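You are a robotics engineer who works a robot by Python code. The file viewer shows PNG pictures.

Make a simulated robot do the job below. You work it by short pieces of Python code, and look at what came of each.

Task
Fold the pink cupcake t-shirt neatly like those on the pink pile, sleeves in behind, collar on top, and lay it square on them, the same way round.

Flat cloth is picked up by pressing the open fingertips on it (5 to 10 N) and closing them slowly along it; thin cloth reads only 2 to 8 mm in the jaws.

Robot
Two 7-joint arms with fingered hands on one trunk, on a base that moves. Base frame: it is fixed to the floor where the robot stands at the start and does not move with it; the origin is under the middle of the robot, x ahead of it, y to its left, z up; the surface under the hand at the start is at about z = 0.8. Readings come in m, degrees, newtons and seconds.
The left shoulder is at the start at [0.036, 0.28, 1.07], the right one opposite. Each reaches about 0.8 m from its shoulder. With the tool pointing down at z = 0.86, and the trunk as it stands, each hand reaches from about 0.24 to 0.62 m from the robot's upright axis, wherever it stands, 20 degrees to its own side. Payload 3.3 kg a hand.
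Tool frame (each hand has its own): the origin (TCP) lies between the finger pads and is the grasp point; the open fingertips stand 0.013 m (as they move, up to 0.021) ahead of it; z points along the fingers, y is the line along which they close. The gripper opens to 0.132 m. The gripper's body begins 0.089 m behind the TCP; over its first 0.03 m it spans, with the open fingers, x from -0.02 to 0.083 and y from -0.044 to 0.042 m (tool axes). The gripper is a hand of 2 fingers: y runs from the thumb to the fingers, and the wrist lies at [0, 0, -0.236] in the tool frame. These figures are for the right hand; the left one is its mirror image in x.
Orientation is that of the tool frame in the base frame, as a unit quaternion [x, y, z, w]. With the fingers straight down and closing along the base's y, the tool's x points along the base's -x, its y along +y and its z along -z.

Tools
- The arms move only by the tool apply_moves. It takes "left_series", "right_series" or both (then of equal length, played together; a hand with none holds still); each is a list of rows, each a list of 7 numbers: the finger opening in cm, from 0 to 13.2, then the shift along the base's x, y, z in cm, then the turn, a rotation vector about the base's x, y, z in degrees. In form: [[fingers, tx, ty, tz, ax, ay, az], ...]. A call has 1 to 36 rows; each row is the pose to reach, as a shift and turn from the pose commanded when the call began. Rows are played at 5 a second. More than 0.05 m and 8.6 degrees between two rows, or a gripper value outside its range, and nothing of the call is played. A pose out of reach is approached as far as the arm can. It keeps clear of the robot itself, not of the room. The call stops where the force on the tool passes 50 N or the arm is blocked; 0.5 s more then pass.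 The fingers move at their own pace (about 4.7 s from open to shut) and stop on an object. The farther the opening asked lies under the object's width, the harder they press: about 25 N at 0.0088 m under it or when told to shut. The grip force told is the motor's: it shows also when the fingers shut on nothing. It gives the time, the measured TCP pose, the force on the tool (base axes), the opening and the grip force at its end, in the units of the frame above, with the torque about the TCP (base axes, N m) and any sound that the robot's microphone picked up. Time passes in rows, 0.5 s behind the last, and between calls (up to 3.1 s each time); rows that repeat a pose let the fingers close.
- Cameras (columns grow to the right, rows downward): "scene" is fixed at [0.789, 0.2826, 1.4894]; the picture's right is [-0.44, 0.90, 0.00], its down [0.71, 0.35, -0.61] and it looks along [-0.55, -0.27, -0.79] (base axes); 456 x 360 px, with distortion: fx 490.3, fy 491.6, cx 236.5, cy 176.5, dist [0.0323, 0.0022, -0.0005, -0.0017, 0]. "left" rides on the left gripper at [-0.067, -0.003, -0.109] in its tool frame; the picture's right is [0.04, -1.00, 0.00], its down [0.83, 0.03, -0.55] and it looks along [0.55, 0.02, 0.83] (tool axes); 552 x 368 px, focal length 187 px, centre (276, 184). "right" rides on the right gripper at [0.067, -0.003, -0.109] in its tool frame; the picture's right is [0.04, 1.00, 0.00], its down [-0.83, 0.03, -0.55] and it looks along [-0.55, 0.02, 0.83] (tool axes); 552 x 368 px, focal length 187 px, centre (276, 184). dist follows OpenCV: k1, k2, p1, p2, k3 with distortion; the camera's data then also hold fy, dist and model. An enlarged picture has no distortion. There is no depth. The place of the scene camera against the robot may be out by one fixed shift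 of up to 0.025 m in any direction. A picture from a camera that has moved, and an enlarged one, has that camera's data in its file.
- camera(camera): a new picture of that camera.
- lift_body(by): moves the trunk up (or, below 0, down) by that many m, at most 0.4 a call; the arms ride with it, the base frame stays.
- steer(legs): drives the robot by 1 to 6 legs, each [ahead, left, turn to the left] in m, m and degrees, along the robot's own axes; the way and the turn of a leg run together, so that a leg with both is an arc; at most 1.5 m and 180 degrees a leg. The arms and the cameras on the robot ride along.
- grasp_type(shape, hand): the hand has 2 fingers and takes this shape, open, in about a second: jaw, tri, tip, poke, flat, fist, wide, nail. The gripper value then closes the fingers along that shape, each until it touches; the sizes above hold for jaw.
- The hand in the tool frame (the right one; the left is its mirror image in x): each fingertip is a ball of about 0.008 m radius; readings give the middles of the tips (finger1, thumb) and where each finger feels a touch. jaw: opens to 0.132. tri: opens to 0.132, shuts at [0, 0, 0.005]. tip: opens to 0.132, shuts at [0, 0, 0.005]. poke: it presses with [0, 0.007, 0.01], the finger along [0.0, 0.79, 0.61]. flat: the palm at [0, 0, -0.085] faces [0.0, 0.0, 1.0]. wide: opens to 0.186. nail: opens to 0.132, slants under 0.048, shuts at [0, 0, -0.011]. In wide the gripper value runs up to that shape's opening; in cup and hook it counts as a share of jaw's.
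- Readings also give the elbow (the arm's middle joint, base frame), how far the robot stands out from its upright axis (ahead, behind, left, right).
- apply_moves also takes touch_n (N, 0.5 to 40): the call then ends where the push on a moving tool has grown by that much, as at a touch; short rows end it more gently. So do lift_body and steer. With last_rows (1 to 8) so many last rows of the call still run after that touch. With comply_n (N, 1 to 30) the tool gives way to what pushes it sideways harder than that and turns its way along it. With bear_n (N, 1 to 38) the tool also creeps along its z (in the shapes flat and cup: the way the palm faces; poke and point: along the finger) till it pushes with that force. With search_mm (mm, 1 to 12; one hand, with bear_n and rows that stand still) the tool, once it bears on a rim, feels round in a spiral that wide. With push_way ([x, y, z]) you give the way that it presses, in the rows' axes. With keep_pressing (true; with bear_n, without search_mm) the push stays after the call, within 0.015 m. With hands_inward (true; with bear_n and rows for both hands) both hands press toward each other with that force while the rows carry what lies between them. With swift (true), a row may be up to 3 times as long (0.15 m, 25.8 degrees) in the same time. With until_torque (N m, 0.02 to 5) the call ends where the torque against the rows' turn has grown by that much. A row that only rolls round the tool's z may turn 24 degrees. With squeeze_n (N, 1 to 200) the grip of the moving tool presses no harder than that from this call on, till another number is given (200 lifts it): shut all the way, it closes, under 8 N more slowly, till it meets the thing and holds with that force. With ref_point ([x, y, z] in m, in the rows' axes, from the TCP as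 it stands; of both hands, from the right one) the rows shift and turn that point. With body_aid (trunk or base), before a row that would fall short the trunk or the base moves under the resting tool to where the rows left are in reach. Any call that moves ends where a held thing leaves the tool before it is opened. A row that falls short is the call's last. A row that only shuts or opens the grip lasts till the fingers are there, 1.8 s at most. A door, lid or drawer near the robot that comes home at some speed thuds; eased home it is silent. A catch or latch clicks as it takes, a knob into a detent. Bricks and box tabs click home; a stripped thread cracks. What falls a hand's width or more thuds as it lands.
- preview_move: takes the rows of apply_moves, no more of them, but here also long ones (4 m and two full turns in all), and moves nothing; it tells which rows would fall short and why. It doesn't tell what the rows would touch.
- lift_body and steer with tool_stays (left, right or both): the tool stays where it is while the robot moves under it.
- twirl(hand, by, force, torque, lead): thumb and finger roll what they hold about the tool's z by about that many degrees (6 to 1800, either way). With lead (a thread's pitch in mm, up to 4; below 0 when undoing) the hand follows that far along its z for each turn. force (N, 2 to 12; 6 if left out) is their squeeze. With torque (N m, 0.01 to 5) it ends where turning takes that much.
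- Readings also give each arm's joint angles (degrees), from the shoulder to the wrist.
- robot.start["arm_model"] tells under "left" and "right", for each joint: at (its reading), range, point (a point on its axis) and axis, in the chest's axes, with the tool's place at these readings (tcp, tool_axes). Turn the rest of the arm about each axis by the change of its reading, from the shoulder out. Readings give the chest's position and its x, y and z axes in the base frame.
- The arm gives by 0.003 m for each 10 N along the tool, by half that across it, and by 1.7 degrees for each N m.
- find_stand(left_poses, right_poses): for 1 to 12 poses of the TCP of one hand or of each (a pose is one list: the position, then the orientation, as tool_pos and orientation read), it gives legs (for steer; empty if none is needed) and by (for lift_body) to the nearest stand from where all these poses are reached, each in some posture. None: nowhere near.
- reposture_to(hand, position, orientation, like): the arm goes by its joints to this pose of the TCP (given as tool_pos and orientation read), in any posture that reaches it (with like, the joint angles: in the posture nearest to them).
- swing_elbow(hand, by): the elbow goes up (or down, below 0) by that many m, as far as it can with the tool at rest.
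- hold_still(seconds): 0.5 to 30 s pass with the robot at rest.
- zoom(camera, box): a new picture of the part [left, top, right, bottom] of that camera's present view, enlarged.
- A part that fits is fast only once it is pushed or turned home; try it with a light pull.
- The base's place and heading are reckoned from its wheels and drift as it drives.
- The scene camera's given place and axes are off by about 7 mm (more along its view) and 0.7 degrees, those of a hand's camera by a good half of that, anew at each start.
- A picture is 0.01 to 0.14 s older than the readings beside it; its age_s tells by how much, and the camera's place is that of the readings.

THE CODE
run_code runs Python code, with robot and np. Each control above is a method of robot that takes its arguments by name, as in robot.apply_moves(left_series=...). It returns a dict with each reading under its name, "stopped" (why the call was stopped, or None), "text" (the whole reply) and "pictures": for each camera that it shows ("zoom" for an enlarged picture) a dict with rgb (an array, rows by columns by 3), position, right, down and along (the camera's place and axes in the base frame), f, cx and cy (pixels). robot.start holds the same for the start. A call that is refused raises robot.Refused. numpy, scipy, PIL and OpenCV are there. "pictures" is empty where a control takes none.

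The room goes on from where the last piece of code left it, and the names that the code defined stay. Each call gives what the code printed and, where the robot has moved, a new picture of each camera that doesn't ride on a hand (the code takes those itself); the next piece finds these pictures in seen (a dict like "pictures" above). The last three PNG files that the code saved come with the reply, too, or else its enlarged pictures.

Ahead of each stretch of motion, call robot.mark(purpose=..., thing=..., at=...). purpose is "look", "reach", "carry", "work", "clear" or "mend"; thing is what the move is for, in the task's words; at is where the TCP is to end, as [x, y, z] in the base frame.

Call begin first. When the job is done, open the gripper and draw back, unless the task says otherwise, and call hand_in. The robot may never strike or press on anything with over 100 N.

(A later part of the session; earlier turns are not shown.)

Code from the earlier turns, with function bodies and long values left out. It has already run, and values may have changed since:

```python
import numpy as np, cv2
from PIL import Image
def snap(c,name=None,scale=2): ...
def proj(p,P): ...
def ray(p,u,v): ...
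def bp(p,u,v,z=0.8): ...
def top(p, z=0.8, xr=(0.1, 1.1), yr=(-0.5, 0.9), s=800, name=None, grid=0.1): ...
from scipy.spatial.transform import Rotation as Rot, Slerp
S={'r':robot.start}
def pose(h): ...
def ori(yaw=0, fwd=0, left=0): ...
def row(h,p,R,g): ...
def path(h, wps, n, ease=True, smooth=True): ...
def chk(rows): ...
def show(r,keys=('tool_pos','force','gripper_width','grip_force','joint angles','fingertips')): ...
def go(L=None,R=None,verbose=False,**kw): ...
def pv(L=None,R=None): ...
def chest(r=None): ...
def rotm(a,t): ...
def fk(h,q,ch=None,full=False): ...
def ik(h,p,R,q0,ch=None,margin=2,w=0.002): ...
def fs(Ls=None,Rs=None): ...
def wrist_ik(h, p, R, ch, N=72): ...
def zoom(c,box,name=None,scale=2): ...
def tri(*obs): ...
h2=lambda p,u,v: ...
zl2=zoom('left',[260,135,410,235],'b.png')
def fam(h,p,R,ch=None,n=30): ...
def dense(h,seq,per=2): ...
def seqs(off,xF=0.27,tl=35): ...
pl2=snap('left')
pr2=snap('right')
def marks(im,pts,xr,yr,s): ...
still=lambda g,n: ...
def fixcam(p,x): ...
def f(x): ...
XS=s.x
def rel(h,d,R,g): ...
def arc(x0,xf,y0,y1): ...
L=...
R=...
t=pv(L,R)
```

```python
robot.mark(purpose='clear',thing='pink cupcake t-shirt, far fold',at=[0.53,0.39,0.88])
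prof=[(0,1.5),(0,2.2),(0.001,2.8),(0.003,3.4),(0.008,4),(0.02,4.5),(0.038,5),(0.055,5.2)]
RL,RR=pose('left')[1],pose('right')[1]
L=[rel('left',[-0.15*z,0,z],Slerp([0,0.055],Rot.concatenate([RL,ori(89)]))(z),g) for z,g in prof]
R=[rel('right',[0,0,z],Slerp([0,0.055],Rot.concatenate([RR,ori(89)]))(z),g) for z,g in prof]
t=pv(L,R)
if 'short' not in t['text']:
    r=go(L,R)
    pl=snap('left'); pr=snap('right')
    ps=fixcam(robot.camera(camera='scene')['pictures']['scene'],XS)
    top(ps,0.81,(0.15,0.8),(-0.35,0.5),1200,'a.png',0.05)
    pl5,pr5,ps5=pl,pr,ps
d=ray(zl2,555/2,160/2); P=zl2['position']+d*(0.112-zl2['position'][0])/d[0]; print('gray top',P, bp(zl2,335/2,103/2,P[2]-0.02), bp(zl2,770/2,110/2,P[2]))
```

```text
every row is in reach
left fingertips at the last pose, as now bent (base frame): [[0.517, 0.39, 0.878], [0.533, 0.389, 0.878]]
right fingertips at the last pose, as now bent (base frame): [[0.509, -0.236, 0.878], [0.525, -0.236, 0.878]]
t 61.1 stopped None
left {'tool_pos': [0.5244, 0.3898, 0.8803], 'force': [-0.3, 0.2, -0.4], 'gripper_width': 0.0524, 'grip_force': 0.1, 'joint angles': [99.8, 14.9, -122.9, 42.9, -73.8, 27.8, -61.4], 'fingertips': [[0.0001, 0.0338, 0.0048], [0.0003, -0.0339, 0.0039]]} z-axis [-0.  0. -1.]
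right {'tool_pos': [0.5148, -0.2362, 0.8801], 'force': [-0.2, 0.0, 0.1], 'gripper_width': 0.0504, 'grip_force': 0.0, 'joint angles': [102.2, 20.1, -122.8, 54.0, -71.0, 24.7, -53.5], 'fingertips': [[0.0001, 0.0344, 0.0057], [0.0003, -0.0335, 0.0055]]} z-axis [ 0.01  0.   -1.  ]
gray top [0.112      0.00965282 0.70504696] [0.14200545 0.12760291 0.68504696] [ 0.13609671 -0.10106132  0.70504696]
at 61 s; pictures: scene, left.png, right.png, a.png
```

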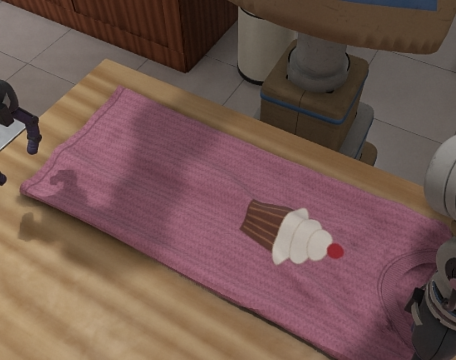

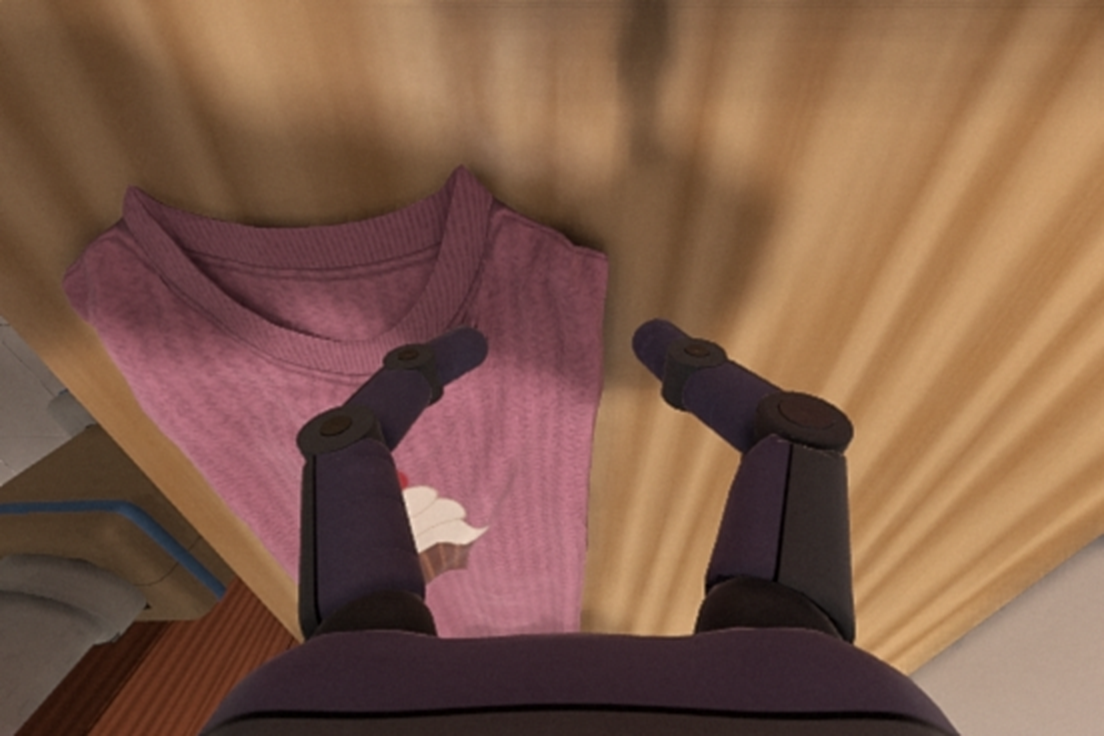

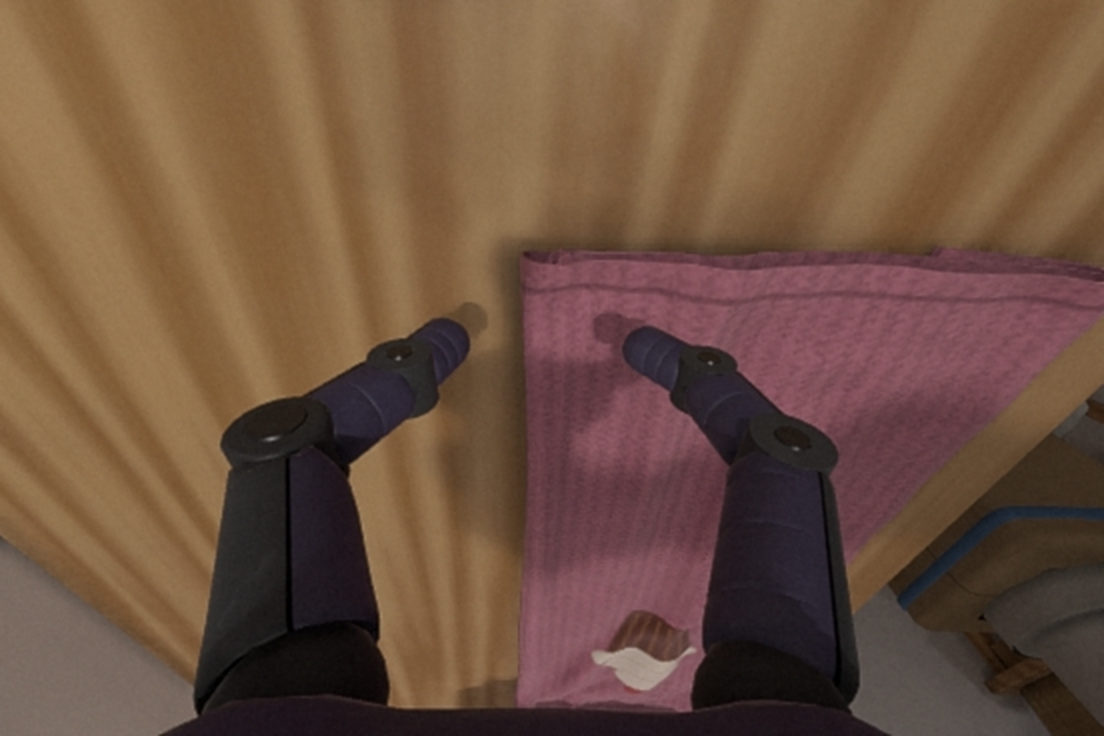

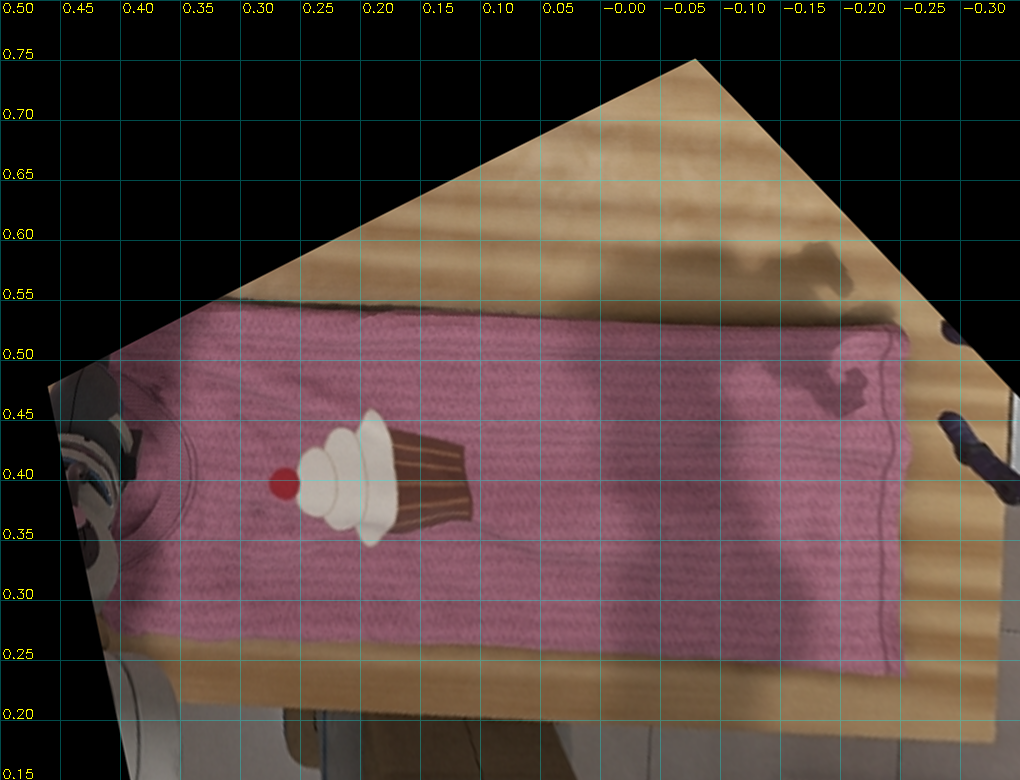

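```python
for n,(u,v) in dict(neckN=(132,185),neckF=(461,165),back=(300,228),cornN=(65,275),cornF=(607,255),f2=(590,500)).items(): print(n,bp(pl,u/2,v/2,0.812).round(3))
for n,(u,v) in dict(hemF=(523,252),hem=(750,265),flap=(940,248),f=(520,600)).items(): print(n,bp(pr,u/2,v/2,0.81).round(3))
a=top(pr2,0.835,(0.4,0.9),(0.4,0.9),1100,grid=0.05); b=top(pl2,0.835,(0.4,0.9),(0.4,0.9),1100,grid=0.05)
Image.fromarray(np.hstack([a,b])).save('a.png')
for dy in (0,0.06,0.12):
    o=np.array([0,dy,0]); print(dy)
    A=[(np.array([0.284,0.088,0.90])-o,ori(178)),(np.array([0.284,0.088,0.812])-o,ori(178)),(np.array([0.30,0.088,1.0])-o,ori(178))]
    B=[(np.array([0.515,0.079,0.90])-o,ori(178)),(np.array([0.515,0.079,0.812])-o,ori(178)),(np.array([0.531,0.079,1.0])-o,ori(178))]
    pv(dense('left',A,6),dense('right',B,6))
```

```text
neckN [0.346 0.445 0.812]
neckF [0.489 0.444 0.812]
back [0.411 0.423 0.812]
cornN [0.286 0.408 0.812]
cornF [0.55  0.402 0.812]
f2 [0.542 0.221 0.812]
hemF [ 0.528 -0.25   0.81 ]
hem [ 0.419 -0.246  0.81 ]
flap [ 0.333 -0.256  0.81 ]
f [0.539 0.089 0.81 ]
0
right hand would fall short: row 5, 6, 7, 8, 9, 10, 11, 12, 13, 14, 15, 16, 17, 18 (row 5: the arm would meet the robot's body; short by 0.043 m and 12.0 degrees; no clear posture reaches the last pose from here; it does with the base 0.071 m ahead and 0.071 to the left; it does with the tool turned by [20.0, -22.0, 0.0] degrees about the base axes; with body_aid the robot looks for a place from which the rows are in reach)
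left fingertips at the last pose, as now bent (base frame): [[0.299, 0.054, 0.994], [0.301, 0.122, 0.996]]
right fingertips at the last pose, as now bent (base frame): [[0.531, 0.045, 0.994], [0.533, 0.113, 0.995]]
0.06
left hand would fall short: row 6, 7, 8, 9, 10, 11, 12, 13, 14, 15, 16, 17, 18 (row 6: the arm would meet the robot's body; short by 0.024 m and 5.0 degrees; the last pose is in reach with the trunk moved by -0.25 m; with body_aid the robot looks for a place from which the rows are in reach)
right hand would fall short: row 6, 7, 8, 9, 10, 11, 12, 13, 14, 15, 16, 17, 18 (row 6: the arm would meet the robot's body; short by 0.035 m and 12.0 degrees; no clear posture reaches the last pose from here; it does with the base 0.1 m ahead and 0.0 to the left; it does with the tool turned by [10.0, -11.0, 0.0] degrees about the base axes; with body_aid the robot looks for a place from which the rows are in reach)
left fingertips at the last pose, as now bent (base frame): [[0.299, -0.006, 0.994], [0.301, 0.062, 0.996]]
right fingertips at the last pose, as now bent (base frame): [[0.531, -0.015, 0.994], [0.533, 0.053, 0.995]]
0.12
left hand would fall short: row 5, 6, 7, 8, 9, 10, 11, 12, 13, 14, 15, 16, 17, 18 (row 5: the arm would meet the robot's body; short by 0.02 m and 4.0 degrees; no clear posture reaches the last pose from here; it does with the base 0.0 m ahead and -0.1 to the left; it does with the tool turned by [-22.0, -21.0, 0.0] degrees about the base axes; with body_aid the robot looks for a place from which the rows are in reach)
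right hand would fall short: row 16, 17, 18 (row 16: joint 3 at its end (1 is at the shoulder); short by 0.009 m and 0.0 degrees; another posture of the arm reaches the last pose; with body_aid the robot looks for a place from which the rows are in reach)
left fingertips at the last pose, as now bent (base frame): [[0.299, -0.066, 0.994], [0.301, 0.002, 0.996]]
right fingertips at the last pose, as now bent (base frame): [[0.531, -0.075, 0.994], [0.533, -0.007, 0.995]]
at 61 s; pictures: scene, a.png
```

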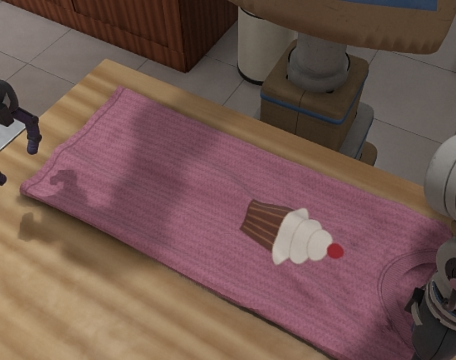

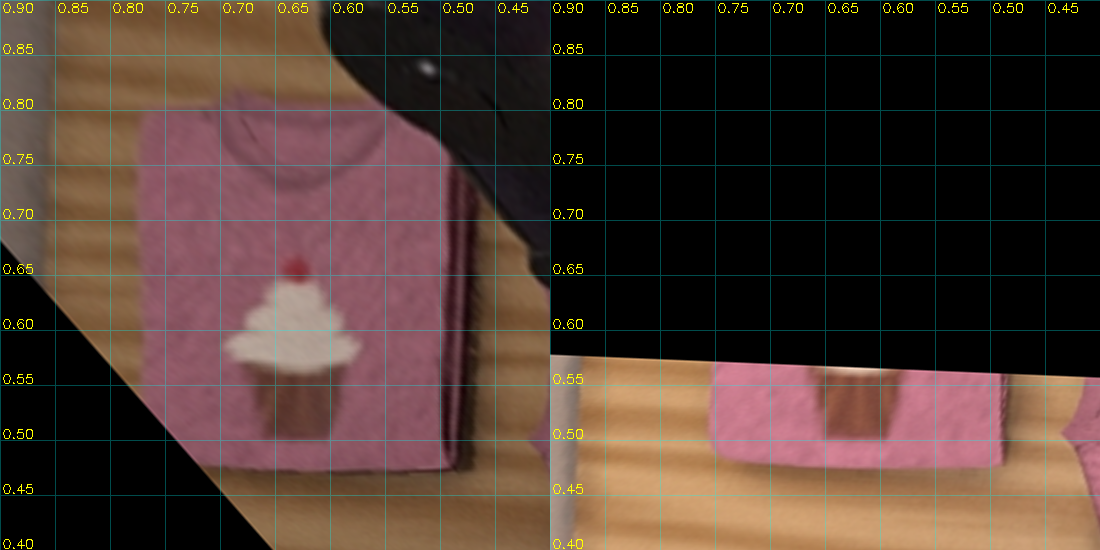

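```python
def brief(t): return ' | '.join(l[:170] for l in t['text'].split('\n') if 'fingertips' not in l)
def pvq(L=None,R=None):
    a={}
    if L is not None: a['left_series']=[[float(x) for x in q] for q in L]
    if R is not None: a['right_series']=[[float(x) for x in q] for q in R]
    return brief(robot.preview_move(**a))
def tob(p,R,b):
    # pose as seen if the base stood at b=(x,y,heading) instead of where it is
    x,y,hd=S['r']['robot x, y, heading']
    Rz=Rot.from_euler('z',hd-b[2],degrees=True)
    return Rz.apply(np.array(p)-[b[0],b[1],0])+[x,y,0], Rz*R
for b,tl in (((0,0.078,0.3),20),((0,0.078,0.3),32),((0,0.078,0.3),42),((0,0.11,0.3),20),((0,0.11,0.3),30),((0,0.02,15),0),((0,0.02,15),12),((0,0.02,15),20),((-0.01,-0.03,25),0),((-0.01,-0.03,25),10)):
    A=[tob(p,ori(178),b) for p in ([0.284,0.088,0.90],[0.284,0.088,0.812],[0.284,0.088,1.0])]
    B=[tob(p,ori(178,tl),b) for p in ([0.515,0.079,0.90],[0.515,0.079,0.812],[0.515,0.079,1.0])]
    print(b,tl,pvq(dense('left',A,6),dense('right',B,6)))
fs([(np.array([0.284,0.088,0.812]),ori(178))],[(np.array([0.515,0.079,0.812]),ori(178))])
```

```text
(0, 0.078, 0.3) 20 right hand would fall short: row 6, 7, 8, 9, 10, 11, 12, 13, 14, 15, 16, 17, 18 (row 6: the arm would meet the robot's body; short by 0.024 m and 7.0 degrees; no clear po
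(0, 0.078, 0.3) 32 right hand would fall short: row 6 (row 6: the arm would meet the other arm; short by 0.022 m and 6.0 degrees; another posture of the arm reaches the last pose; with body
(0, 0.078, 0.3) 42 left hand would fall short: row 6 (row 6: the arm would meet the other arm; short by 0.044 m and 10.0 degrees; another posture of the arm reaches the last pose; with body | right hand would fall short: row 6 (row 6: the arm would meet the other arm; short by 0.036 m and 11.0 degrees; another posture of the arm reaches the last pose; with bod
(0, 0.11, 0.3) 20 every row is in reach
(0, 0.11, 0.3) 30 every row is in reach
(0, 0.02, 15) 0 right hand would fall short: row 6, 7, 8, 9, 10, 11, 12, 13, 14, 15, 16, 17, 18 (row 6: joint 3 at its end (1 is at the shoulder); short by 0.02 m and 6.0 degrees; the la
(0, 0.02, 15) 12 every row is in reach
(0, 0.02, 15) 20 every row is in reach
(-0.01, -0.03, 25) 0 right hand would fall short: row 10, 11, 12, 13, 17, 18 (row 10: joint 3 at its end (1 is at the shoulder); short by 0.015 m and 0.0 degrees; the last pose is in reach wi
(-0.01, -0.03, 25) 10 every row is in reach
legs: [[0.075, -0.075, 0.0], [0.0, 0.0, 15.0]]
by: -0.1
at 61 s; pictures: scene
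```

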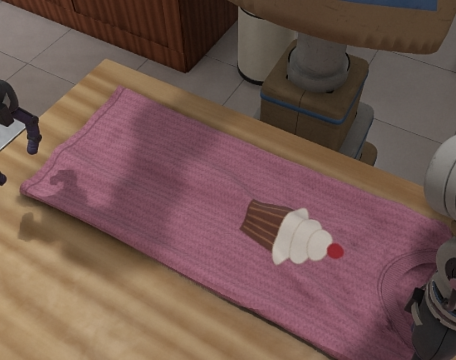

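```python
def F(tilt=0,twist=0,yaw=0):
    return Rot.from_euler('z',yaw,degrees=True)*Rot.from_euler('y',-tilt,degrees=True)*Rot.from_euler('x',twist,degrees=True)*ori(90)
def chest_at(b,z):
    Rz=Rot.from_euler('z',b[2],degrees=True).as_matrix()
    return np.array([b[0],b[1],0])+Rz@np.array([0.005,0,z]), Rz@Rot.from_euler('y',0.5,degrees=True).as_matrix()
for b,zt in (((0.04,0.48,7),1.29),((0.04,0.50,5),1.29),((0.04,0.45,8),1.29)):
    ch=chest_at(b,zt); print(b)
    for h,y,q in (('left',0.745,np.array([50,5,0,60,0,-30,-90.])),('right',0.512,np.array([70,-10,0,50,0,-30,-90.]))):
        for x,z,tl,tw in ((0.78,1.21,72,15),(0.80,1.21,75,15),(0.63,1.02,58,10),(0.475,0.86,45,5),(0.43,0.87,45,5)):
            R_=F(tl,tw if h=='right' else 0)
            q,e,er=ik(h,np.array([x,y,z]),R_,q,ch,margin=3,w=0.003)
            pts=fk(h,q,ch,True)[2]
            print(' ',h,x,z,round(e,3),round(er,1),q.round(0),'elbow',pts[3].round(2),'d',np.linalg.norm(pts[5]-pts[1]).round(3))
```

```text
(0.04, 0.48, 7)
  left 0.78 1.21 0.0 0.0 [  72.    8.  -39.   51.  -15.  -40. -132.] elbow [0.3  0.82 1.22] d 0.529
  left 0.8 1.21 0.0 0.0 [  75.    5.  -41.   40.  -10.  -31. -135.] elbow [0.31 0.8  1.23] d 0.545
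  left 0.63 1.02 0.0 0.0 [  40.   23.  -39.   92.  -18.  -58. -123.] elbow [0.21 0.88 1.09] d 0.428
  left 0.475 0.86 0.0 0.0 [  19.   35.  -53.  105.   -1.  -58. -124.] elbow [0.1  0.92 1.06] d 0.386
  left 0.43 0.87 0.0 0.0 [  15.   41.  -58.  116.   11.  -62. -129.] elbow [0.08 0.94 1.07] d 0.347
  right 0.78 1.21 0.0 0.0 [  73.   -2.  -49.   51.   -6.  -47. -125.] elbow [0.37 0.27 1.22] d 0.529
  right 0.8 1.21 0.0 0.0 [  75.   -5.  -51.   41.   -2.  -38. -126.] elbow [0.37 0.28 1.23] d 0.544
  right 0.63 1.02 0.0 0.0 [  51.    7.  -68.   84.   10.  -71. -118.] elbow [0.33 0.23 1.11] d 0.455
  right 0.475 0.86 0.0 0.0 [  42.    5.  -94.   86.   23.  -81. -104.] elbow [0.29 0.23 1.07] d 0.445
  right 0.43 0.87 0.0 0.0 [  47.    5. -105.   94.   27.  -90.  -97.] elbow [0.3  0.23 1.08] d 0.419
(0.04, 0.5, 5)
  left 0.78 1.21 0.0 0.0 [  70.   10.  -40.   56.  -14.  -44. -131.] elbow [0.31 0.84 1.21] d 0.52
  left 0.8 1.21 0.0 0.0 [  73.    7.  -43.   46.   -9.  -36. -133.] elbow [0.32 0.82 1.22] d 0.537
  left 0.63 1.02 0.0 0.0 [  39.   24.  -41.   95.  -15.  -61. -123.] elbow [0.22 0.9  1.09] d 0.42
  left 0.475 0.86 0.0 0.0 [  20.   36.  -58.  107.    6.  -61. -125.] elbow [0.12 0.94 1.06] d 0.38
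  left 0.43 0.87 0.0 0.0 [  19.   41.  -68.  117.   24.  -65. -133.] elbow [0.11 0.96 1.07] d 0.342
  right 0.78 1.21 0.0 0.0 [  72.   -2.  -47.   51.   -7.  -45. -126.] elbow [0.36 0.28 1.22] d 0.529
  right 0.8 1.21 0.0 0.0 [  75.   -5.  -50.   41.   -4.  -36. -127.] elbow [0.36 0.29 1.23] d 0.545
  right 0.63 1.02 0.0 0.0 [  50.    7.  -66.   85.    8.  -69. -119.] elbow [0.31 0.23 1.11] d 0.452
  right 0.475 0.86 0.0 0.0 [  42.    7.  -94.   89.   23.  -79. -105.] elbow [0.28 0.23 1.07] d 0.438
  right 0.43 0.87 0.0 0.0 [  47.    7. -106.   97.   27.  -88.  -98.] elbow [0.29 0.23 1.08] d 0.411
(0.04, 0.45, 8)
  left 0.78 1.21 0.0 0.0 [  73.    9.  -37.   47.  -17.  -36. -134.] elbow [0.3  0.8  1.23] d 0.533
  left 0.8 1.21 0.0 0.0 [  76.    5.  -39.   35.  -12.  -27. -137.] elbow [0.31 0.78 1.24] d 0.55
  left 0.63 1.02 0.0 0.0 [  40.   25.  -36.   90.  -23.  -54. -122.] elbow [0.2  0.86 1.1 ] d 0.433
  left 0.475 0.86 0.0 0.0 [  17.   37.  -46.  104.   -8.  -54. -123.] elbow [0.09 0.9  1.06] d 0.389
  left 0.43 0.87 0.0 0.0 [  11.   42.  -48.  115.   -1.  -58. -125.] elbow [0.06 0.92 1.07] d 0.35
  right 0.78 1.21 0.0 0.0 [  75.   -6.  -50.   45.   -3.  -45. -125.] elbow [0.37 0.27 1.23] d 0.539
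  right 0.8 1.21 0.0 0.0 [  78.  -10.  -52.   33.   -0.  -36. -125.] elbow [0.37 0.28 1.25] d 0.554
  right 0.63 1.02 0.0 0.0 [  52.    2.  -70.   78.   13.  -71. -119.] elbow [0.33 0.22 1.12] d 0.469
  right 0.475 0.86 0.0 0.0 [  41.   -0.  -93.   80.   25.  -80. -106.] elbow [0.28 0.23 1.07] d 0.462
  right 0.43 0.87 0.0 0.0 [  45.   -0. -103.   88.   29.  -89. -100.] elbow [0.29 0.23 1.08] d 0.437
at 61 s; pictures: none, as the robot has not moved
```

```python
robot.mark(purpose='reach',thing='pink cupcake t-shirt, both edges at the cross fold line',at=[0.284,0.085,0.82])
r=robot.steer(legs=[[0,0.033,0]]); S['r']=r; print(r['robot x, y, heading'],r['left_tool_pos'],r['right_tool_pos'])
L=path('left',[(0.5,[0.39,0.25,0.90],ori(135),5.2),(1,[0.284,0.085,0.865],ori(178),5.2)],17)
R=path('right',[(0.5,[0.515,-0.06,0.90],ori(135,10),5.2),(1,[0.515,0.077,0.865],ori(178,20),5.2)],17)
print(chk(L),chk(R)); t=pv(L,R)
if 'short' not in t['text']:
    r=go(L,R); print(r['left_elbow'],r['right_elbow'])
    pl=snap('left'); pr=snap('right')
    ps=fixcam(robot.camera(camera='scene')['pictures']['scene'],XS)
```

```text
[0.0009, 0.1125, 0.2] [0.5242, 0.4237, 0.8802] [0.5152, -0.2025, 0.88]
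(np.float64(3.01), np.float64(6.6)) (np.float64(2.02), np.float64(6.73))
every row is in reach
left fingertips at the last pose, as now bent (base frame): [[0.284, 0.049, 0.86], [0.286, 0.117, 0.861]]
right fingertips at the last pose, as now bent (base frame): [[0.517, 0.042, 0.859], [0.518, 0.11, 0.861]]
t 66.9 stopped None
left {'tool_pos': [0.2852, 0.0836, 0.8653], 'force': [-0.1, 0.1, -0.8], 'gripper_width': 0.0524, 'grip_force': 0.0, 'joint angles': [97.2, -17.0, -101.0, 88.6, -77.4, 5.6, 103.5], 'fingertips': [[0.0001, 0.0338, 0.0048], [0.0003, -0.0339, 0.0039]]} z-axis [-0. -0. -1.]
right {'tool_pos': [0.5162, 0.0759, 0.8653], 'force': [0.7, 0.2, 0.1], 'gripper_width': 0.0504, 'grip_force': 0.1, 'joint angles': [102.4, -12.4, -124.3, 63.6, -56.7, 5.5, -97.3], 'fingertips': [[0.0001, 0.0344, 0.0057], [0.0003, -0.0335, 0.0055]]} z-axis [ 0.34  0.01 -0.94]
[0.2949, 0.281, 1.214] [0.303, -0.082, 1.23]
at 67 s; pictures: scene, left.png, right.png
```

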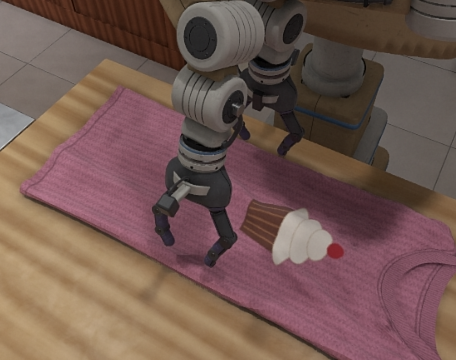

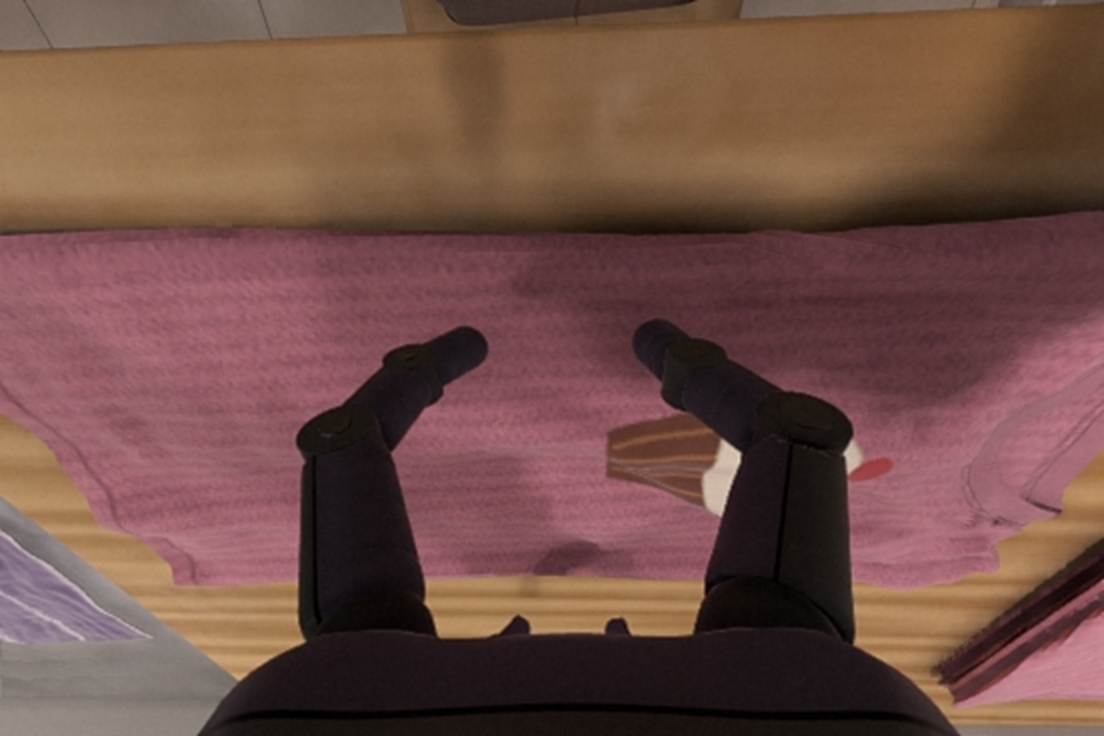

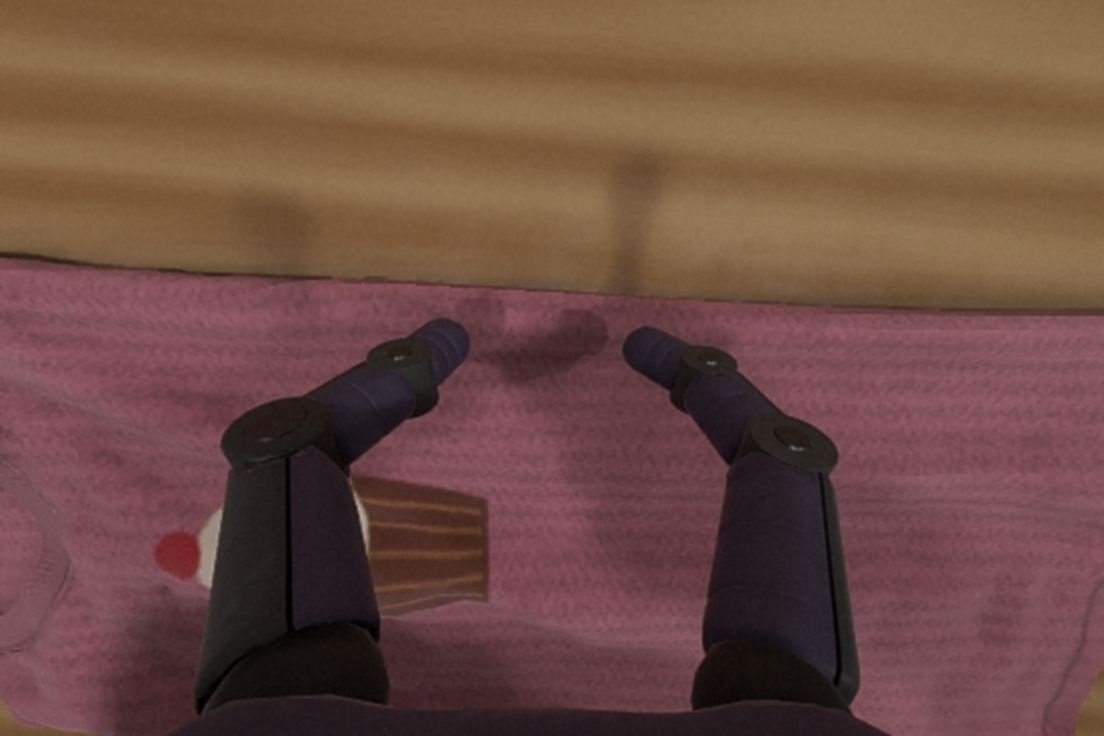

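```python
print('near edge',bp(pl,560/2,233/2,0.81).round(3),bp(pl,100/2,231/2,0.81).round(3),bp(pl,1000/2,219/2,0.81).round(3),'cup',bp(pl,607/2,431/2,0.812).round(3))
print('far edge',bp(pr,545/2,292/2,0.81).round(3),bp(pr,100/2,266/2,0.81).round(3),bp(pr,1000/2,312/2,0.81).round(3),'cup',bp(pr,488/2,498/2,0.815).round(3))
def turnseq(c0,c1,z0,z1,half,n,tw0=-20,tw1=0,tl1=30,a0=88,a1=-5):
    A=[];B=[]
    for t in np.arange(1,n+1)/n:
        a=a0+(a1-a0)*t; c=np.array(c0)+(np.array(c1)-np.array(c0))*t; z=z0+(z1-z0)*t
        d=np.array([-np.sin(np.radians(a)),np.cos(np.radians(a))])*half
        A.append((np.r_[c+d,z],F(tl1*t,0,a))); B.append((np.r_[c-d,z],F(tl1*t,tw0+(tw1-tw0)*t,a)))
    return A,B
for dz in (0,0.10):
    A=[(np.array([0.284,0.085,z-dz]),F(0,0,88)) for z in (0.9,0.95,1.0,1.05,1.1,1.15,1.19)]; B=[(np.array([0.515,0.077,z-dz]),F(0,-20,88)) for z in (0.9,0.95,1.0,1.05,1.1,1.15,1.19)]
    a,b=turnseq((0.40,0.081),(0.56,0.20),1.19-dz,1.23-dz,0.1155,14,tl1=60)
    print(dz,pvq([row('left',p,r_,0) for p,r_ in A+a],[row('right',p,r_,0) for p,r_ in B+b]))
```

```text
near edge [0.258 0.089 0.81 ] [ 0.242 -0.105  0.81 ] [0.266 0.272 0.81 ] cup [0.371 0.11  0.812]
far edge [0.534 0.08  0.81 ] [0.545 0.288 0.81 ] [ 0.526 -0.136  0.81 ] cup [0.428 0.11  0.815]
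0 left hand would fall short: row 3, 4, 5, 6, 7, 8, 9, 10, 11, 12, 13, 14, 15, 16, 17, 18, 19, 20, 21 (row 3: the arm would meet the robot's body; short by 0.011 m and 0.0  | right hand would fall short: row 4, 5, 6, 7, 8, 9, 10, 11, 12 (row 4: the arm would meet the robot's body; short by 0.006 m and 0.0 degrees; another posture of the arm re
0.1 left hand would fall short: row 1, 5, 6, 7, 8, 9, 10, 11, 12, 13, 14, 15, 16, 17, 18, 19, 20, 21 (row 1: the arm would meet the robot's body; short by 0.019 m and 0.0 deg | right hand would fall short: row 7, 8, 9, 20, 21 (row 7: the arm would meet the robot's body; short by 0.04 m and 0.0 degrees; another posture of the arm reaches the last
at 67 s; pictures: scene
```

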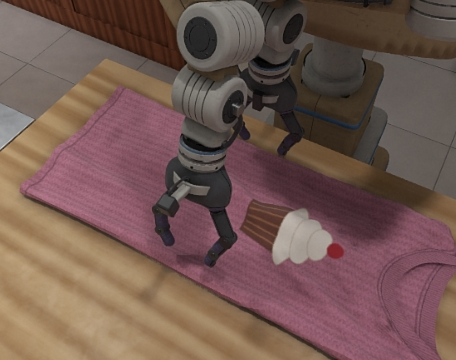

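```python
for dz in (0.22,0.28):
  for c1,tl1 in (((0.46,0.20),30),((0.52,0.20),50)):
    A=[(np.array([0.284,0.085,z-dz]),F(0,0,88)) for z in (1.15,1.19)]; B=[(np.array([0.515,0.077,z-dz]),F(0,-20,88)) for z in (1.15,1.19)]
    a,b=turnseq((0.40,0.081),c1,1.19-dz,1.23-dz,0.1155,14,tl1=tl1)
    print(dz,c1,tl1,pvq([row('left',p,r_,0) for p,r_ in A+a],[row('right',p,r_,0) for p,r_ in B+b]))
```

```text
0.22 (0.46, 0.2) 30 every row is in reach
0.22 (0.52, 0.2) 50 every row is in reach
0.28 (0.46, 0.2) 30 every row is in reach
0.28 (0.52, 0.2) 50 every row is in reach
at 67 s; pictures: scene
```

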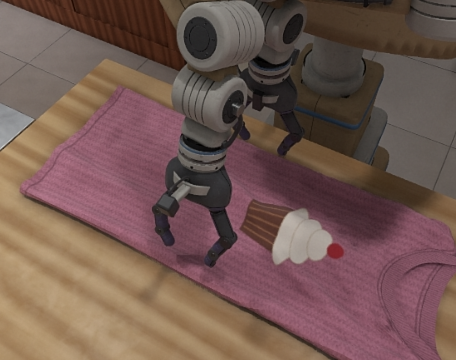

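```python
L=path('left',[(1,[0.282,0.085,0.830],ori(178),5.2)],4)
R=path('right',[(1,[0.509,0.077,0.830],ori(178,20),5.2)],4)
print(pvq(L,R))
r=go(L,R)
r=go(still(5.2,8),still(5.2,8),bear_n=8,push_way=[0,0,-1])
if min(r['left_force'][2],r['right_force'][2])>4.5:
    robot.mark(purpose='work',thing='pinch the pink cupcake t-shirt on its cross fold line',at=[0.282,0.085,0.817])
    cl=[[g,0,0,0,0,0,0] for g in list(np.linspace(4.8,0,12))+[0,0]]
    r=go(cl,cl,bear_n=8,push_way=[0,0,-1])
pl=snap('left'); pr=snap('right'); ps=snap('scene')
```

```text
every row is in reach
t 68.2 stopped None
left {'tool_pos': [0.2818, 0.0848, 0.8304], 'force': [-0.4, -0.1, -0.1], 'gripper_width': 0.0524, 'grip_force': 0.1, 'joint angles': [89.5, -17.3, -100.9, 85.7, -79.8, -1.5, 100.9], 'fingertips': [[0.0001, 0.0338, 0.0048], [0.0003, -0.0339, 0.0039]]} z-axis [ 0.  0. -1.]
right {'tool_pos': [0.5082, 0.0773, 0.8297], 'force': [0.8, 0.1, 0.4], 'gripper_width': 0.0504, 'grip_force': 0.1, 'joint angles': [96.6, -12.8, -123.0, 61.8, -57.4, 0.0, -99.0], 'fingertips': [[0.0001, 0.0344, 0.0057], [0.0003, -0.0335, 0.0055]]} z-axis [ 0.34 -0.   -0.94]
t 70.1 stopped None
left {'tool_pos': [0.2813, 0.0846, 0.8171], 'force': [0.6, -0.1, 9.7], 'gripper_width': 0.0524, 'grip_force': 0.0, 'joint angles': [87.7, -17.3, -102.6, 84.4, -78.3, -2.9, 99.7], 'fingertips': [[0.0001, 0.0338, 0.0048], [-0.0004, -0.0345, 0.0042]]} z-axis [ 0. -0. -1.]
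right {'tool_pos': [0.5086, 0.0771, 0.8181], 'force': [0.6, -0.3, 7.4], 'gripper_width': 0.0518, 'grip_force': 0.2, 'joint angles': [94.7, -13.6, -124.2, 59.5, -56.3, -0.3, -99.8], 'fingertips': [[-0.0004, 0.0339, 0.0041], [0.0003, -0.0335, 0.0055]]} z-axis [ 0.34 -0.01 -0.94]
t 76.5 stopped None
left {'tool_pos': [0.2818, 0.0856, 0.8149], 'force': [0.8, 0.8, 8.2], 'gripper_width': 0.0137, 'grip_force': 25.0, 'joint angles': [87.4, -17.6, -102.8, 84.0, -78.4, -3.0, 99.6], 'fingertips': [[0.0002, 0.0082, 0.002], [-0.0005, -0.0102, 0.0021]]} z-axis [ 0.01  0.   -1.  ]
right {'tool_pos': [0.5082, 0.0782, 0.816], 'force': [0.9, 1.1, 8.6], 'gripper_width': 0.0118, 'grip_force': 25.5, 'joint angles': [94.5, -13.3, -124.1, 59.9, -55.8, -0.6, -99.7], 'fingertips': [[-0.0001, 0.0071, 0.0019], [0.0008, -0.0109, 0.0029]]} z-axis [ 0.34  0.   -0.94]
at 77 s; pictures: scene, left.png, right.png, scene.png
```

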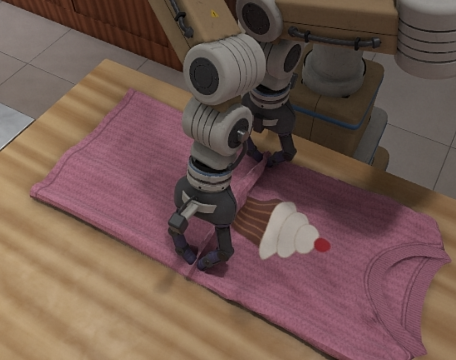

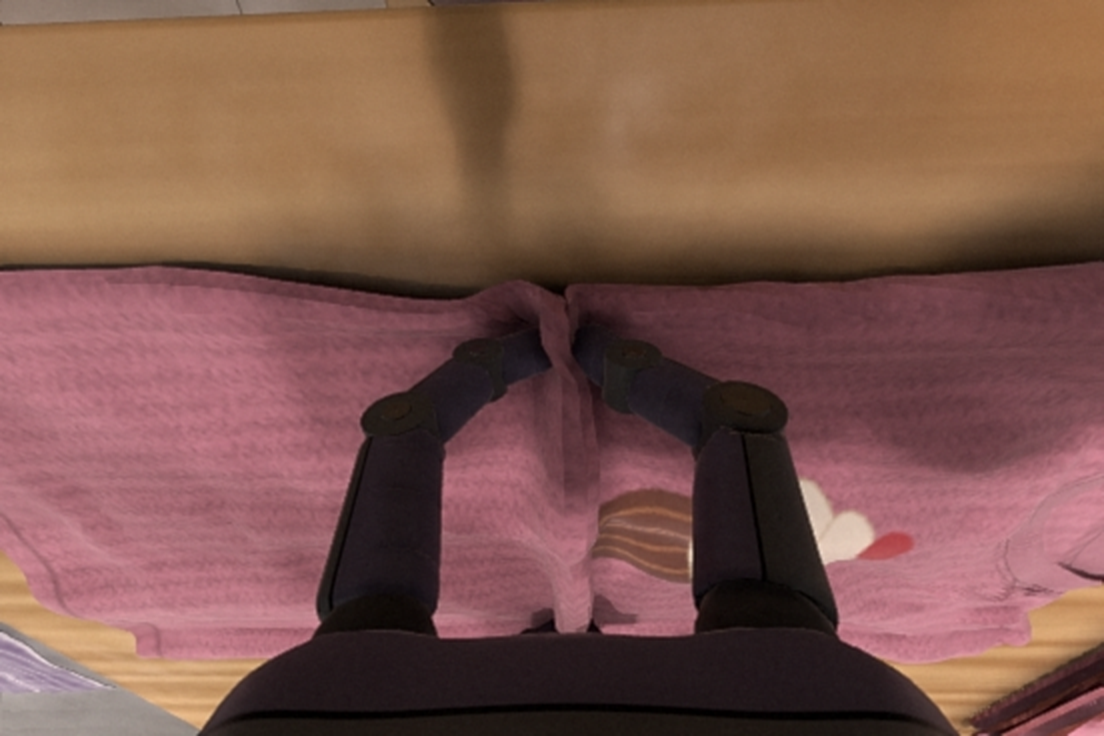

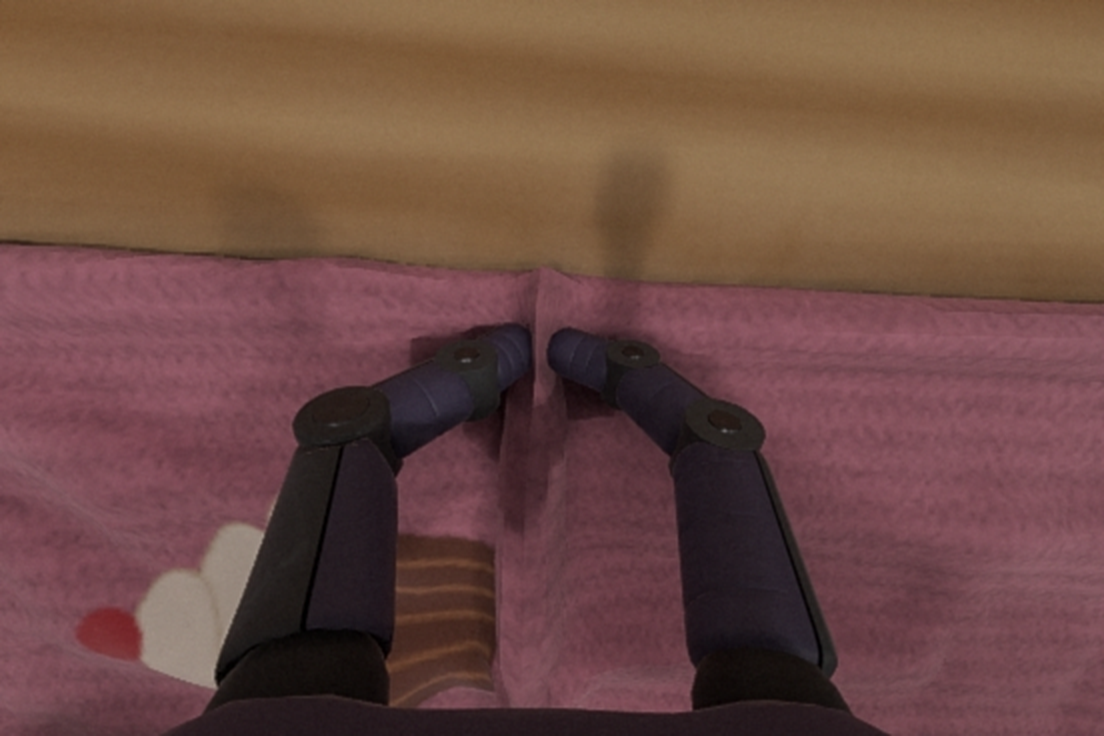

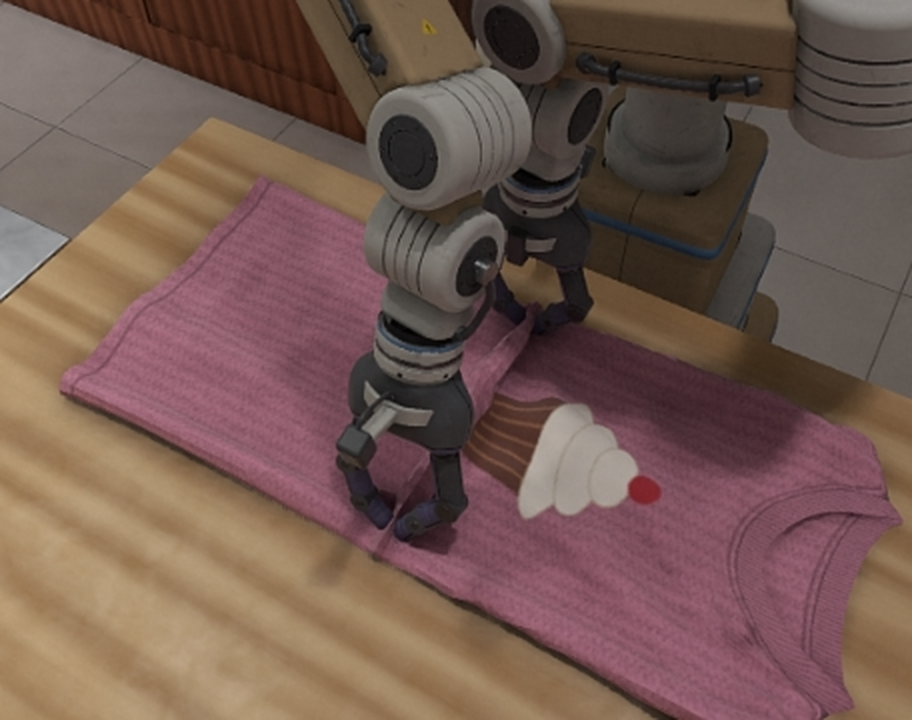

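```python
robot.mark(purpose='work',thing='fold the t-shirt in half, hem behind, by lifting its cross fold line',at=[0.284,0.085,1.19])
L=path('left',[(1,[0.283,0.0855,0.955],ori(178),0)],8)
R=path('right',[(1,[0.511,0.078,0.955],ori(178,20),0)],8)
t=pvq(L,R); print(t)
if 'short' not in t:
    r=go(L,R)
    pl=snap('left'); pr=snap('right'); ps=snap('scene')
```

```text
every row is in reach
t 78.6 stopped None
left {'tool_pos': [0.2832, 0.0851, 0.9528], 'force': [0.6, -0.1, -0.7], 'gripper_width': 0.0126, 'grip_force': 25.2, 'joint angles': [117.0, -15.4, -99.9, 94.5, -70.9, 23.0, 109.5], 'fingertips': [[0.0002, 0.0082, 0.002], [-0.0005, -0.0102, 0.0021]]} z-axis [-0. -0. -1.]
right {'tool_pos': [0.5108, 0.0772, 0.9516], 'force': [0.5, 0.1, 0.0], 'gripper_width': 0.0115, 'grip_force': 24.6, 'joint angles': [110.2, -10.1, -111.9, 64.5, -70.0, 8.1, -101.8], 'fingertips': [[-0.0001, 0.0071, 0.0019], [0.0008, -0.0109, 0.0029]]} z-axis [ 0.34 -0.   -0.94]
at 79 s; pictures: scene, left.png, right.png, scene.png
```

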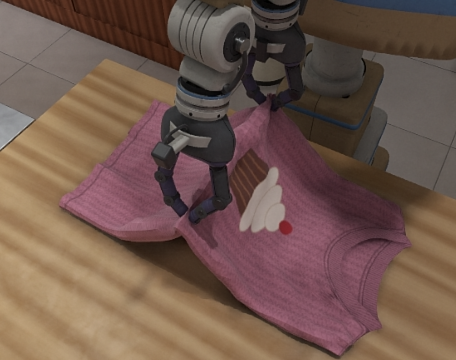

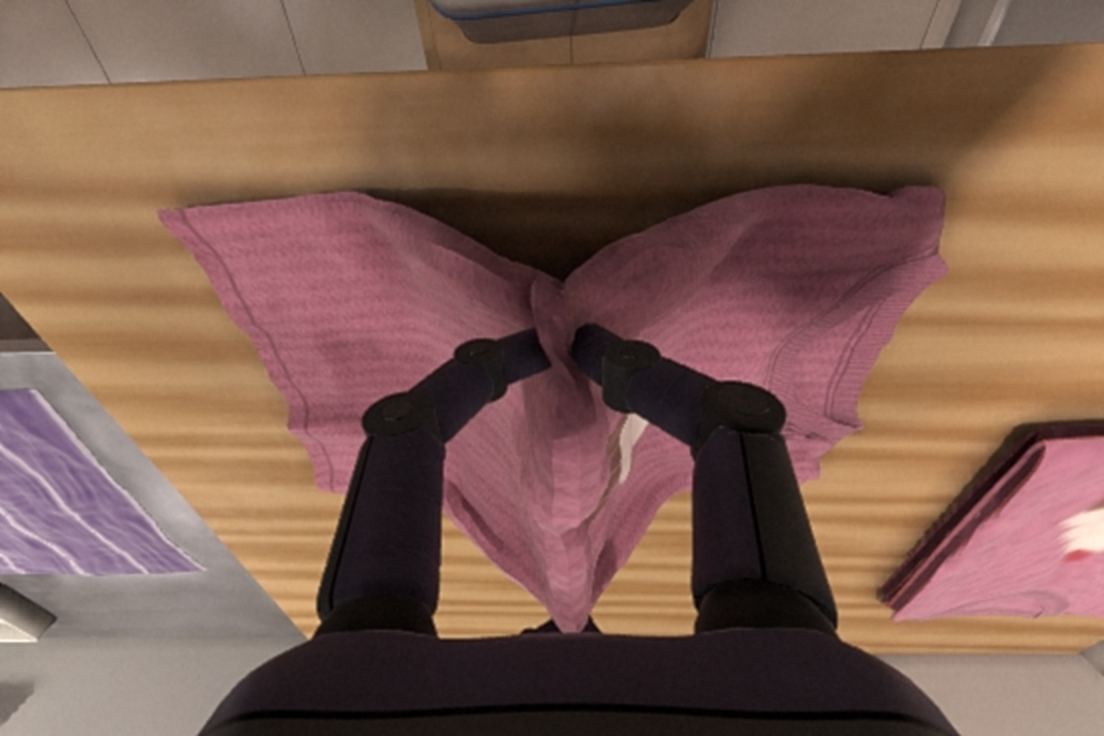

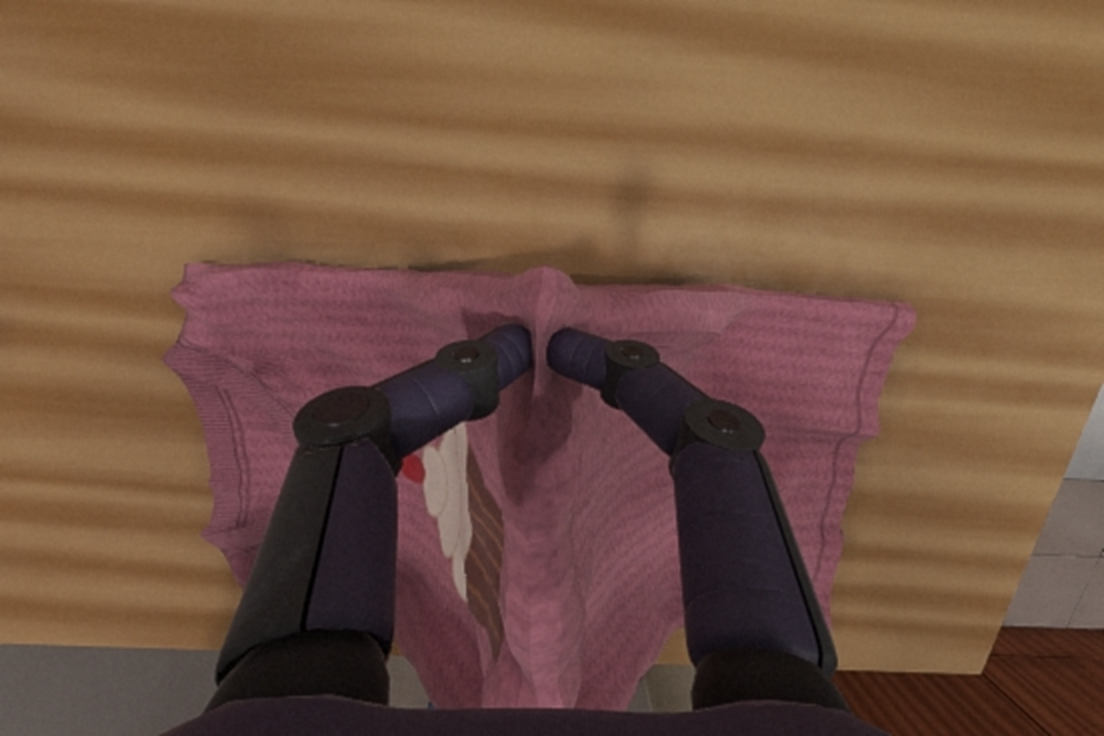

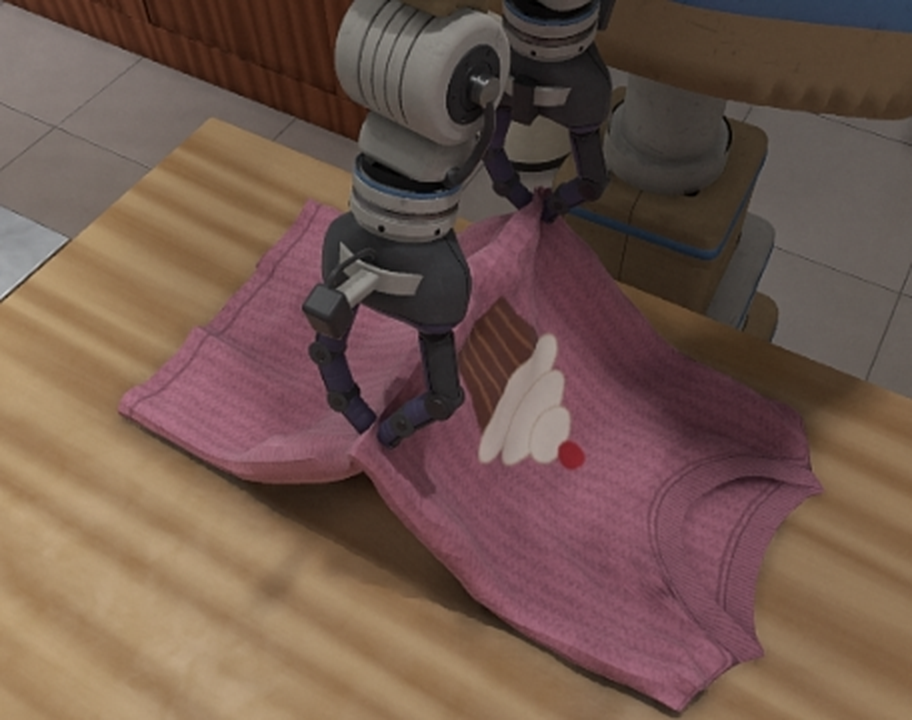

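```python
print(S['r']['time_s'],S['r']['left_tool_pos'],S['r']['right_tool_pos'],S['r']['trunk travel left (down, up)'])
robot.mark(purpose='work',thing='fold the t-shirt in half, hem behind, by lifting its cross fold line',at=[0.283,0.085,1.19])
r=robot.lift_body(by=0.24); S['r']=r; show(r); print(r['chest position'],r['trunk travel left (down, up)'])
pl=snap('left'); pr=snap('right'); ps=snap('scene')
```

```text
78.6 [0.2832, 0.0851, 0.9528] [0.5108, 0.0772, 0.9516] [-0.473, 0.288]
t 82.5 stopped None
left {'tool_pos': [0.2838, 0.0848, 1.1919], 'force': [0.2, 0.1, -1.4], 'gripper_width': 0.0126, 'grip_force': 25.5, 'joint angles': [106.9, -15.2, -91.4, 90.2, -83.9, 16.2, 103.9], 'fingertips': [[0.0002, 0.0082, 0.002], [-0.0005, -0.0102, 0.0021]]} z-axis [-0. -0. -1.]
right {'tool_pos': [0.5111, 0.077, 1.1909], 'force': [0.7, 0.3, -0.3], 'gripper_width': 0.0115, 'grip_force': 25.3, 'joint angles': [109.0, -10.8, -113.6, 63.0, -68.8, 9.6, -102.2], 'fingertips': [[-0.0001, 0.0071, 0.0019], [0.0008, -0.0109, 0.0029]]} z-axis [ 0.34 -0.   -0.94]
[0.0062, 0.1118, 1.4307] [-0.713, 0.048]
at 84 s; pictures: scene, left.png, right.png, scene.png
```

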